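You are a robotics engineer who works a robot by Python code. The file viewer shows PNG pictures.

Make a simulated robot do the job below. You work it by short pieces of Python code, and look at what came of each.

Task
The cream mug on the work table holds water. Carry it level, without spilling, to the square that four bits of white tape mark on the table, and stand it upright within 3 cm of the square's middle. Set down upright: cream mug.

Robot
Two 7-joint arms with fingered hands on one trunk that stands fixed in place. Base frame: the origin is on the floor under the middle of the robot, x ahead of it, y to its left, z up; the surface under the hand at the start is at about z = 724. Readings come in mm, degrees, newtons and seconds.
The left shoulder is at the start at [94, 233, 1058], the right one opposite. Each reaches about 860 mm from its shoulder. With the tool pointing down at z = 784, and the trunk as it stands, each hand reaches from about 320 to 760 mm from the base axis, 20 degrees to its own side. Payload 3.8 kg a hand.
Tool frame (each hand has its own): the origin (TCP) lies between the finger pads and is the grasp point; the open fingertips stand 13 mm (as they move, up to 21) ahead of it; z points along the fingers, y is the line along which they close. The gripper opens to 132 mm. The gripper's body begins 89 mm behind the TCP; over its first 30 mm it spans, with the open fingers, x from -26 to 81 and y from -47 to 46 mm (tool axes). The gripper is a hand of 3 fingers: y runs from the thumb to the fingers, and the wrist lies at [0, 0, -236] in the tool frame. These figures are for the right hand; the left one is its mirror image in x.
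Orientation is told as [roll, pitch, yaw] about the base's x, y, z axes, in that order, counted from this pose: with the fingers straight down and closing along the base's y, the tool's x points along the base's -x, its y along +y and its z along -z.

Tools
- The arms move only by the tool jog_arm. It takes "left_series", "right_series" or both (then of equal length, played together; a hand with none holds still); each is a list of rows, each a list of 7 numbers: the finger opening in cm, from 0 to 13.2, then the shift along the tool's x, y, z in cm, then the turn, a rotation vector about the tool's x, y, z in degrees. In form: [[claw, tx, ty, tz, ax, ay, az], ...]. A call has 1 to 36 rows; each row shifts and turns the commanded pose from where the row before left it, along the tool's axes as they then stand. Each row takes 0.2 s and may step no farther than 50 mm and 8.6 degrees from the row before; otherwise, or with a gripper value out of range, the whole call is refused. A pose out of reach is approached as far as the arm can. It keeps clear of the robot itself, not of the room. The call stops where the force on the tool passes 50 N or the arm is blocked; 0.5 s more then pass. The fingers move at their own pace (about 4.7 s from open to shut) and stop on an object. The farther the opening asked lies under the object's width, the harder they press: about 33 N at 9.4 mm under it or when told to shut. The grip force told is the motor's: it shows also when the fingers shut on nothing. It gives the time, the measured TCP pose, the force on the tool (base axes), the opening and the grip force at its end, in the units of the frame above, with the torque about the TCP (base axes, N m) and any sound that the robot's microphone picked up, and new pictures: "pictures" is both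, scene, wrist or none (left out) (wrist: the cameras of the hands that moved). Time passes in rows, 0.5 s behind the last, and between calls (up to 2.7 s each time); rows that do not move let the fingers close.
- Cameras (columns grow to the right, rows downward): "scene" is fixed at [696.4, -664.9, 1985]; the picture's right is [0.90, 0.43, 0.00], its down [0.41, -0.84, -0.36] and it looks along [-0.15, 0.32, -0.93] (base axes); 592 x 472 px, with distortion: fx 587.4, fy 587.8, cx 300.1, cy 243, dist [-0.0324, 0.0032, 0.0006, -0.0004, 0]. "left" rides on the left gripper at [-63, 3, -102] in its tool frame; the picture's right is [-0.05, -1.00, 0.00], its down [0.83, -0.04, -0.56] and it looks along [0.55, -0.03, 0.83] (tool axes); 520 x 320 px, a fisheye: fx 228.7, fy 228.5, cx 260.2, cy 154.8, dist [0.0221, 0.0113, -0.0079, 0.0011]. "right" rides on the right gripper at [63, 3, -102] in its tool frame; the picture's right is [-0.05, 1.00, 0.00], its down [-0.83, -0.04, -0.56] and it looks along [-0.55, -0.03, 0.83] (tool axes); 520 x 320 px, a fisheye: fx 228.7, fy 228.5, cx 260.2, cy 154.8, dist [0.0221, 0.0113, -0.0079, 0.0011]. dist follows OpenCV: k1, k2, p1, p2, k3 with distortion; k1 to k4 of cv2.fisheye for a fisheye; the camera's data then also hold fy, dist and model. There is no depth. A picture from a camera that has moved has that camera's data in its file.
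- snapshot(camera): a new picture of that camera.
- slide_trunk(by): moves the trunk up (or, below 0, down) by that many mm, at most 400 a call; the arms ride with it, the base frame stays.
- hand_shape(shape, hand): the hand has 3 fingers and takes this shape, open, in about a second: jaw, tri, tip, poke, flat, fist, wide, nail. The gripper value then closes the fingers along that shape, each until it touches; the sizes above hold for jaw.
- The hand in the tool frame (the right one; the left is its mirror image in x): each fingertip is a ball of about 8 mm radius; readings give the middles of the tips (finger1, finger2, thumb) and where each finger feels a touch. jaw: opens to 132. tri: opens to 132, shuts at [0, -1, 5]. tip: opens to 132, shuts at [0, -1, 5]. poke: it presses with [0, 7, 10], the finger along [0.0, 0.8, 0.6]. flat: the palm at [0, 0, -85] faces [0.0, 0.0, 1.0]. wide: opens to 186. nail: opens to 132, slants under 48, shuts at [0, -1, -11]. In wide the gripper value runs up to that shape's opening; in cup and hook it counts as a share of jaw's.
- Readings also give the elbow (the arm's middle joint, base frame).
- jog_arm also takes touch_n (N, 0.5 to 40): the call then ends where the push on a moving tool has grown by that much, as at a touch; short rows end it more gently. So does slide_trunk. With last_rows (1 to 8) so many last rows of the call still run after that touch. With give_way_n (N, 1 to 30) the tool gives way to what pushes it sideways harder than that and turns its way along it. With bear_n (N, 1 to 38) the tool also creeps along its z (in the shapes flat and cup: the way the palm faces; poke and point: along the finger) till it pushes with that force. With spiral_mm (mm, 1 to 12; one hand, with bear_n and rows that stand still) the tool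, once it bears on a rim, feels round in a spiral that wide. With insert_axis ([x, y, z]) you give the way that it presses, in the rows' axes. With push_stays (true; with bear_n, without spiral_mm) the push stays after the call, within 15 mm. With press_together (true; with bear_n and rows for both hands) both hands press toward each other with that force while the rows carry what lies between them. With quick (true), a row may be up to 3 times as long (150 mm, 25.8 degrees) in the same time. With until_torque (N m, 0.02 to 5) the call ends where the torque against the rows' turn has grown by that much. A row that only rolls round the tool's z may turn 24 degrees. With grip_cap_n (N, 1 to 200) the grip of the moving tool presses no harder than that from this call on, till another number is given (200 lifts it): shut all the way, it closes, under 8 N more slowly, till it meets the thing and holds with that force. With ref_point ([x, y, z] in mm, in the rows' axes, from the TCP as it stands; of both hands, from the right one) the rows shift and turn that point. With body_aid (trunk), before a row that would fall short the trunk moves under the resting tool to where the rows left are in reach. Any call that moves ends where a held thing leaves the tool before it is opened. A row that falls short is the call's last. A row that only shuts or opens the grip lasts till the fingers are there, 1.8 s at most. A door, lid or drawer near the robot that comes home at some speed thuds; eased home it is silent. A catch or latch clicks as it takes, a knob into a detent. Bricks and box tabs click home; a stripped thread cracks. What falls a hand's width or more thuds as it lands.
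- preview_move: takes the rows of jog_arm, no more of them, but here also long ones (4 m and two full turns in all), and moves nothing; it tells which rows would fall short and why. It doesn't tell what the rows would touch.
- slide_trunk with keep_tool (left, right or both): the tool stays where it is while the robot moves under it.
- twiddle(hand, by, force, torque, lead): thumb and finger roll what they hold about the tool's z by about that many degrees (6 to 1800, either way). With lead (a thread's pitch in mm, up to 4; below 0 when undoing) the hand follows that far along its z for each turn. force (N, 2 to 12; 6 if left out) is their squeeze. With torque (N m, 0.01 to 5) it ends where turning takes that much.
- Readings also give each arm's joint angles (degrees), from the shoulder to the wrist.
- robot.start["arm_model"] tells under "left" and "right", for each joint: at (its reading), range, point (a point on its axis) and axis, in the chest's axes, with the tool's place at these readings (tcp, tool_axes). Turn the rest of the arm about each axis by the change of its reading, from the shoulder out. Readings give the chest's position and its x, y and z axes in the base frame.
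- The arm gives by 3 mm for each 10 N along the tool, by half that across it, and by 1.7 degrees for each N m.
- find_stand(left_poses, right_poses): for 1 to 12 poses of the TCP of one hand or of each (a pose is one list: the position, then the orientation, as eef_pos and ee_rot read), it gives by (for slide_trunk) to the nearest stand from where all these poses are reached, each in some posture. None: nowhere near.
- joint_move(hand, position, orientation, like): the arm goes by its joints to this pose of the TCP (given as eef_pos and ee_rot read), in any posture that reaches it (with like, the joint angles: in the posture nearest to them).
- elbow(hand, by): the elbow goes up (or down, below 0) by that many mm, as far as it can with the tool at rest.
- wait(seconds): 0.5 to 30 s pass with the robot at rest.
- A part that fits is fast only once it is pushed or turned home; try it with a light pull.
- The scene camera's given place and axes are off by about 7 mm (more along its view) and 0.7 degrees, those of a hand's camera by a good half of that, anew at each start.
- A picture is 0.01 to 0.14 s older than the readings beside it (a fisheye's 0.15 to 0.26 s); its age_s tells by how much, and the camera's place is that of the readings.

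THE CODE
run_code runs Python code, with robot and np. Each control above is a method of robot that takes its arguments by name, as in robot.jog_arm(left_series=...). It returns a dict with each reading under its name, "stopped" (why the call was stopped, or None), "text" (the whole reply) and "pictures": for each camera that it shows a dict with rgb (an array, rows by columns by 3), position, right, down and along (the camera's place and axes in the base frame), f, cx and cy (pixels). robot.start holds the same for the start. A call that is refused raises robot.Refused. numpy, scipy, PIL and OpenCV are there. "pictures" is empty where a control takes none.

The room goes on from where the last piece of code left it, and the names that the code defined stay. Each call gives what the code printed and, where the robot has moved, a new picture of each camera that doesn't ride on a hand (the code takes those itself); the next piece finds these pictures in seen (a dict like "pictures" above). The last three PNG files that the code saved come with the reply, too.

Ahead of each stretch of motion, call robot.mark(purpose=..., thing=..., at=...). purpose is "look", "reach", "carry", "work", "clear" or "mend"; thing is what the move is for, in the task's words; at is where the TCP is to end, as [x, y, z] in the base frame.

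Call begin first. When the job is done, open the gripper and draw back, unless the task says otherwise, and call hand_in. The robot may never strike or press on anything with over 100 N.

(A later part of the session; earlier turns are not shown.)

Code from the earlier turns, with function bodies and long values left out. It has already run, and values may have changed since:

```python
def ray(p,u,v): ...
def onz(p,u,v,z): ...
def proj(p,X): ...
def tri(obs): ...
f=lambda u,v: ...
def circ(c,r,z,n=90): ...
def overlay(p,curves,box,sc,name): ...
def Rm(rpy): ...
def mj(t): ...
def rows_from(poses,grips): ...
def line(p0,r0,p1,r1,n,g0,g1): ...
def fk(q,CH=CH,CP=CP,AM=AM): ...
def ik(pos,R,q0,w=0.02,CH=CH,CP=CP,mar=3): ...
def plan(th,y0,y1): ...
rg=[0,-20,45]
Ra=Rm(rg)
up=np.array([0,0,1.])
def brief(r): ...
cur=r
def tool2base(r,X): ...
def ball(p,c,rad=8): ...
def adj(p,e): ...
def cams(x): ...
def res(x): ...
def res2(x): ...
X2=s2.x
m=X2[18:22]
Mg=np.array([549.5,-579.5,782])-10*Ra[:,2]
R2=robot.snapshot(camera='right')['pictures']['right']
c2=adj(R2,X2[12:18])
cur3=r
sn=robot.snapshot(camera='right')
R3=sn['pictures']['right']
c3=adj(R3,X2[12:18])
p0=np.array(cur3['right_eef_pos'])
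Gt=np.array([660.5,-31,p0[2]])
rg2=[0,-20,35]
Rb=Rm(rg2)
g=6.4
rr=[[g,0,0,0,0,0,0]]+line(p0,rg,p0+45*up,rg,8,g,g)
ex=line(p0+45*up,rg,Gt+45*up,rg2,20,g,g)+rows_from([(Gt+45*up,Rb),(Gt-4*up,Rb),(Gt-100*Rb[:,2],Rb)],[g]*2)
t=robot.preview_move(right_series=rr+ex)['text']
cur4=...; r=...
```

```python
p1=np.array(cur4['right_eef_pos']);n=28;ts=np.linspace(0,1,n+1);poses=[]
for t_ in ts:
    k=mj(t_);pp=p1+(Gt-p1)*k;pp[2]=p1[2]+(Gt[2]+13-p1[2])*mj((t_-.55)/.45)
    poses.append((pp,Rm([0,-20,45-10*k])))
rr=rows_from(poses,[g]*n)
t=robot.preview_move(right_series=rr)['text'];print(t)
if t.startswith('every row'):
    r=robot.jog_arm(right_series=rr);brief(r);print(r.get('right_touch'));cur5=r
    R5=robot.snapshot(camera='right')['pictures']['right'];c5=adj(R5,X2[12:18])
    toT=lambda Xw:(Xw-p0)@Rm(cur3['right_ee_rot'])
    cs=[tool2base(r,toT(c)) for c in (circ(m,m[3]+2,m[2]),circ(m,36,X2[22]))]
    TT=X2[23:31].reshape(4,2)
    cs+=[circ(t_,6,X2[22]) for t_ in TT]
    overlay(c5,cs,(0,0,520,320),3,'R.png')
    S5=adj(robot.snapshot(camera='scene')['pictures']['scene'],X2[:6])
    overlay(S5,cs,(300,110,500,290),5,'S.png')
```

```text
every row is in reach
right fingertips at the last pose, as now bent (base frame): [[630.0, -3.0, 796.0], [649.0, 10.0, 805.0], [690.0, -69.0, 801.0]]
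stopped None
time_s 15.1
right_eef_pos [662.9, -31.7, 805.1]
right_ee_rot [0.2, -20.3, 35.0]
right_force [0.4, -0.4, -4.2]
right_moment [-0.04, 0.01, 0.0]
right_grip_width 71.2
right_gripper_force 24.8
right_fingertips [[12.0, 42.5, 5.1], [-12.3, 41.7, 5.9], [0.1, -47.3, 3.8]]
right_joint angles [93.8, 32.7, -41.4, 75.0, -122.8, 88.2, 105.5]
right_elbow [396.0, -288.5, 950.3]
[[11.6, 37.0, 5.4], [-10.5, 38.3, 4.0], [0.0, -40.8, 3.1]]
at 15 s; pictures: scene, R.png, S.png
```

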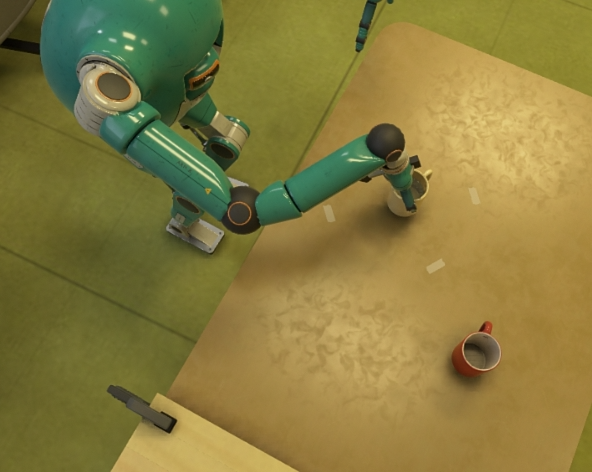

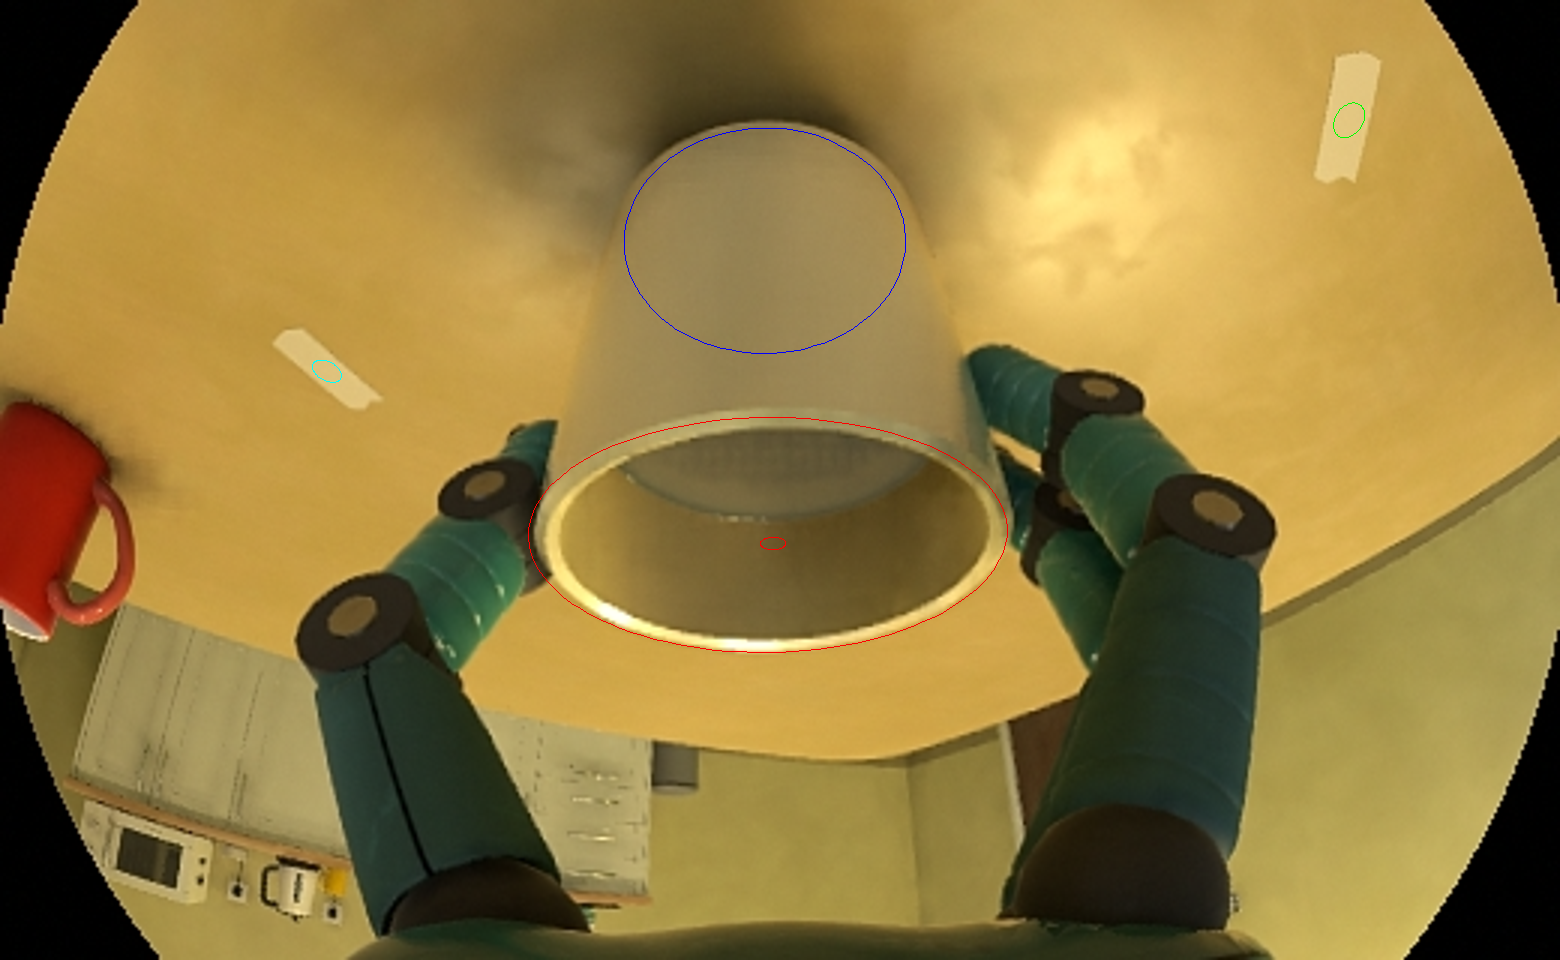

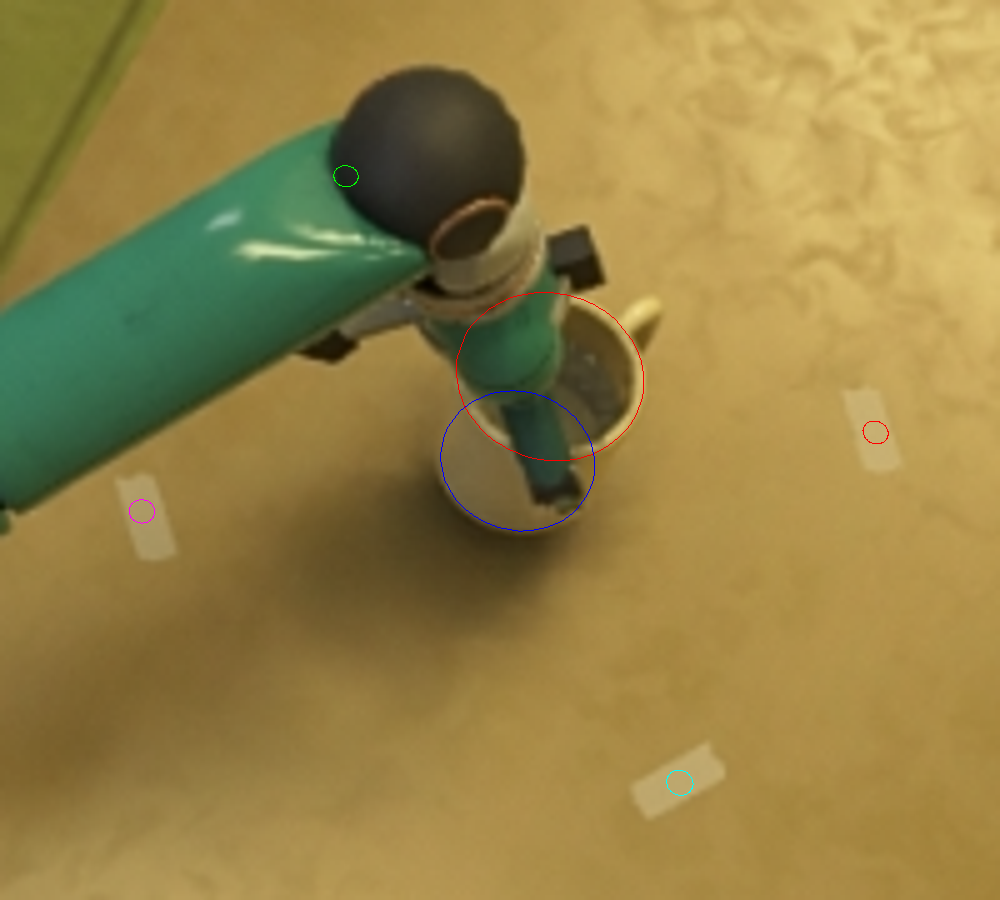

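```python
Rc=Rm(cur5['right_ee_rot'])
steps=[2,3,3,2,1.5,1.2,1,1,1,1,1,1,1]
rr=[[g,*map(float,Rc.T@(-s_*up)/10),0,0,0] for s_ in steps]
r=robot.jog_arm(right_series=rr,touch_n=3.5);brief(r);cur6=r
```

```text
stopped stopped in row 11 (right hand): the force on the tool changed by as much as was asked; the commanded pose now lies on the row's line, as far along as the tool got
time_s 17.8
right_eef_pos [662.5, -31.4, 790.3]
right_ee_rot [0.2, -20.2, 35.1]
right_force [-0.5, -0.3, -1.5]
right_moment [-0.05, 0.01, -0.01]
right_grip_width 71.1
right_gripper_force 24.1
right_fingertips [[12.0, 42.5, 5.1], [-12.3, 41.7, 5.9], [0.1, -47.3, 3.8]]
right_joint angles [92.7, 32.4, -42.0, 74.7, -123.4, 86.8, 105.3]
right_elbow [392.0, -286.9, 943.1]
at 18 s; pictures: scene
```

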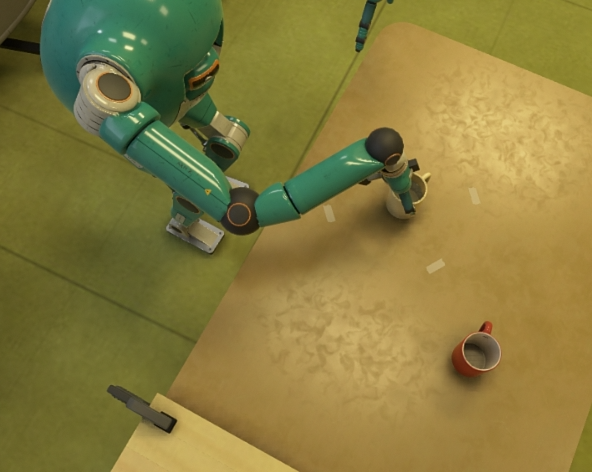

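```python
p2=np.array(cur6['right_eef_pos']);Rc=Rm(cur6['right_ee_rot']);n=11
back=np.array([-60,-40,0.])
poses=[(p2-125*Rc[:,2]*mj(t_)+back*mj((t_-.25)/.75),Rc) for t_ in np.linspace(0,1,n+1)]
rr=rows_from(poses,[11.5]*n)
t=robot.preview_move(right_series=rr)['text'];print(t)
robot.mark(purpose='clear',thing='cream mug',at=[float(v) for v in poses[-1][0]])
r=robot.jog_arm(right_series=[[11.5,0,0,0,0,0,0]]);print(r['right_grip_width'],r.get('right_touch'),r['stopped'])
if r['right_grip_width']>100 and t.startswith('every row'):
    r=robot.jog_arm(right_series=rr);print(r['text'])
    R7=robot.snapshot(camera='right')['pictures']['right'];c7=adj(R7,X2[12:18])
    cen=TT.mean(0);cs=[circ(cen,41,m[2]),circ(cen,37,X2[22])]
    overlay(c7,cs,(0,0,520,320),3,'R.png')
    S7=adj(robot.snapshot(camera='scene')['pictures']['scene'],X2[:6])
    overlay(S7,cs,(300,110,500,290),5,'S.png')
```

```text
every row is in reach
right fingertips at the last pose, as now bent (base frame): [[535.0, -67.0, 900.0], [554.0, -54.0, 908.0], [595.0, -134.0, 905.0]]
114.0 None None
time_s: 22.1
left_eef_pos: [449.2, 229.8, 967.0]
left_ee_rot: [0.0, -0.1, 0.2]
left_force: [0.1, -0.5, 0.7]
left_moment: [-0.01, 0.01, 0.01]
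left_grip_width: 132.0
left_gripper_force: 0.1
left_shape: jaw
left_fingertips: [[-12.5, 73.9, 4.8], [12.0, 74.6, 5.6], [0.2, -75.0, 3.5]]
left_joint angles: [117.2, 81.8, -61.5, 114.7, -70.5, 101.8, -26.5]
left_elbow: [295.6, 475.3, 1130.4]
right_eef_pos: [568.0, -97.0, 907.5]
right_ee_rot: [0.2, -20.0, 35.2]
right_force: [1.1, 0.0, -0.5]
right_moment: [0.04, 0.0, 0.0]
right_grip_width: 114.1
right_gripper_force: 0.1
right_shape: jaw
right_fingertips: [[12.7, 64.4, 5.0], [-11.8, 65.8, 5.3], [-0.4, -67.2, 3.0]]
right_joint angles: [95.4, 51.6, -38.2, 104.1, -106.2, 99.5, 120.2]
right_elbow: [378.3, -381.1, 1000.2]
right joints allow a turn about the tool's z of: [50.0, -290.0]
trunk travel left (down, up): [-350.0, 131.0]
chest position: [46.7, -0.6, 1048.3]
chest axes: [[0.8737, 0.0, -0.4864], [0.0, 1.0, 0.0], [0.4864, -0.0001, 0.8737]]
at 22 s; pictures: scene, R.png, S.png
```

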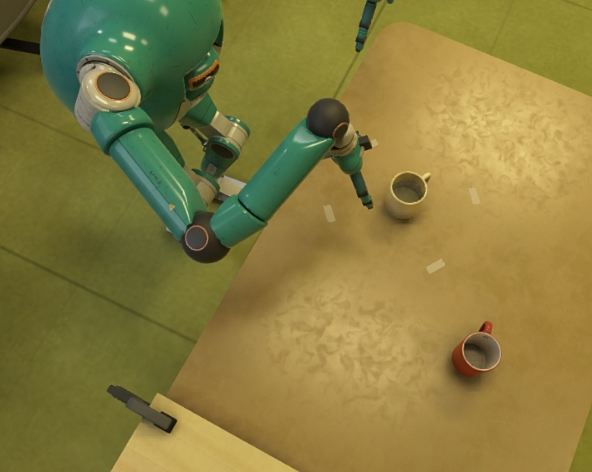

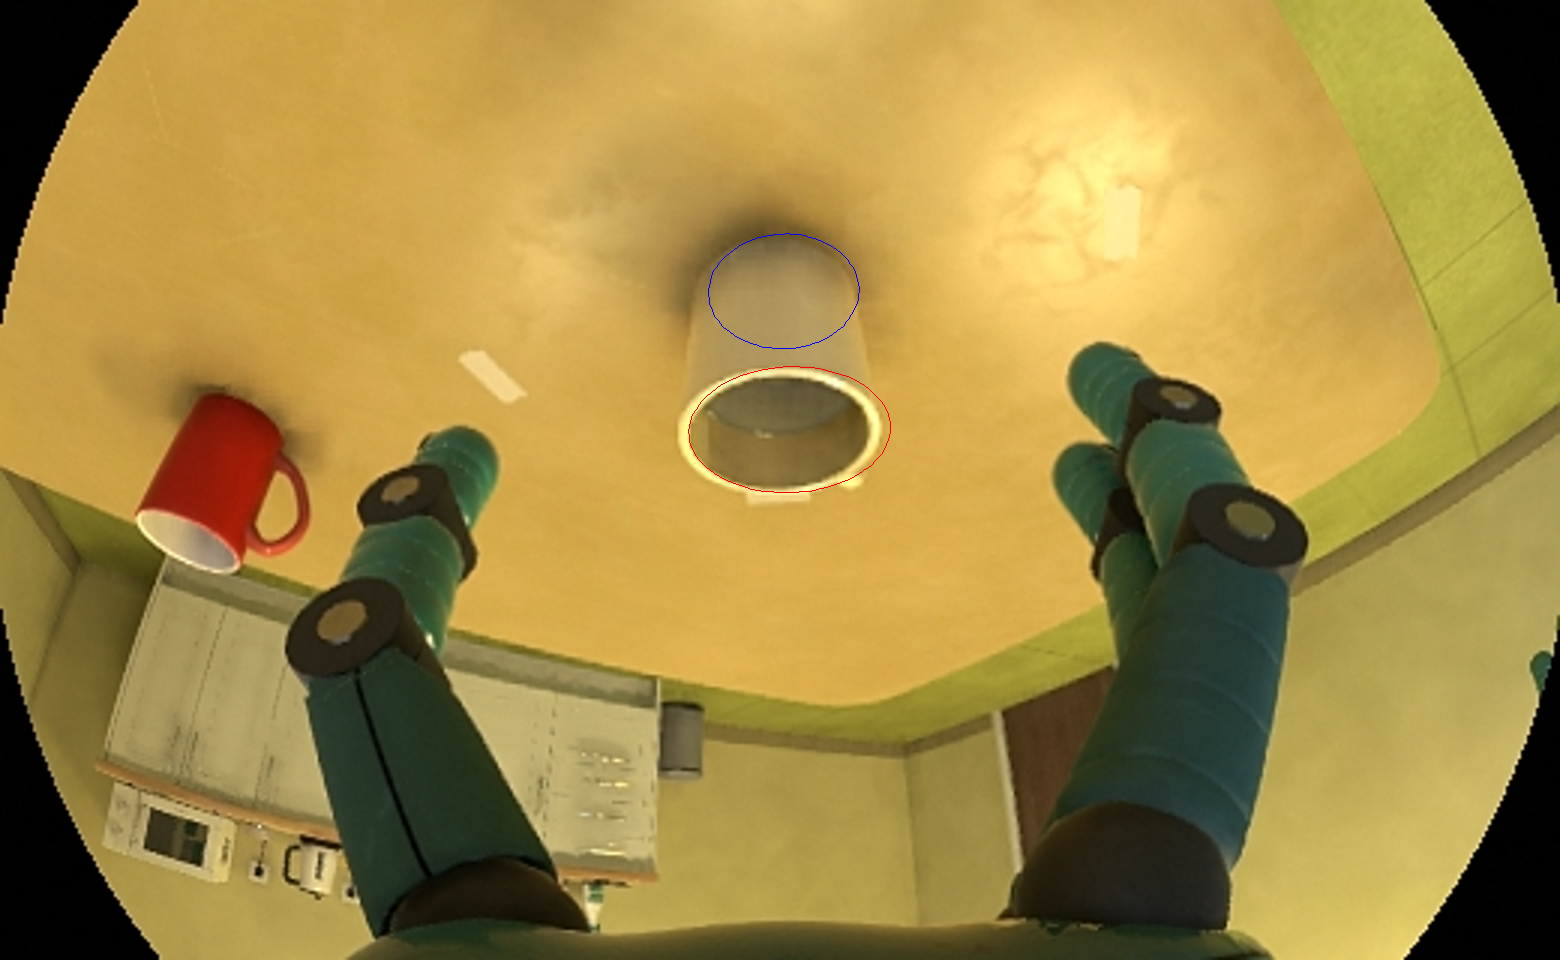

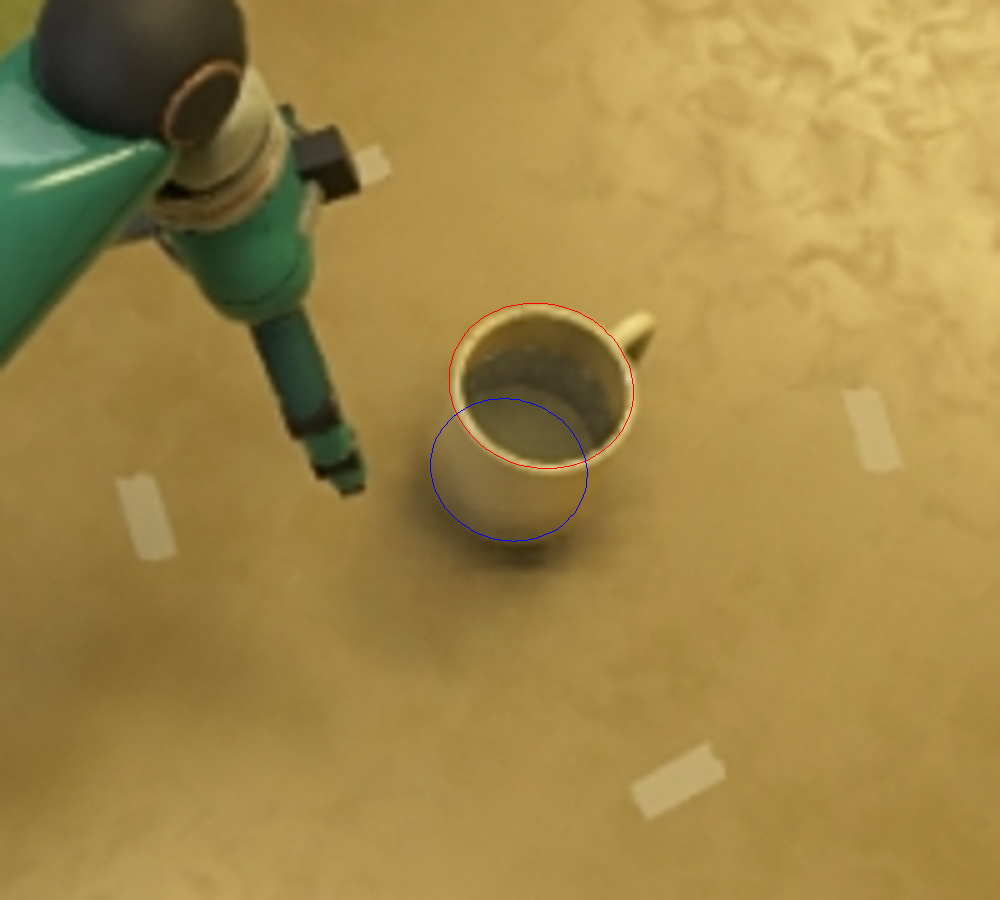

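Request:
hand_in()

```text
Handed in.
```

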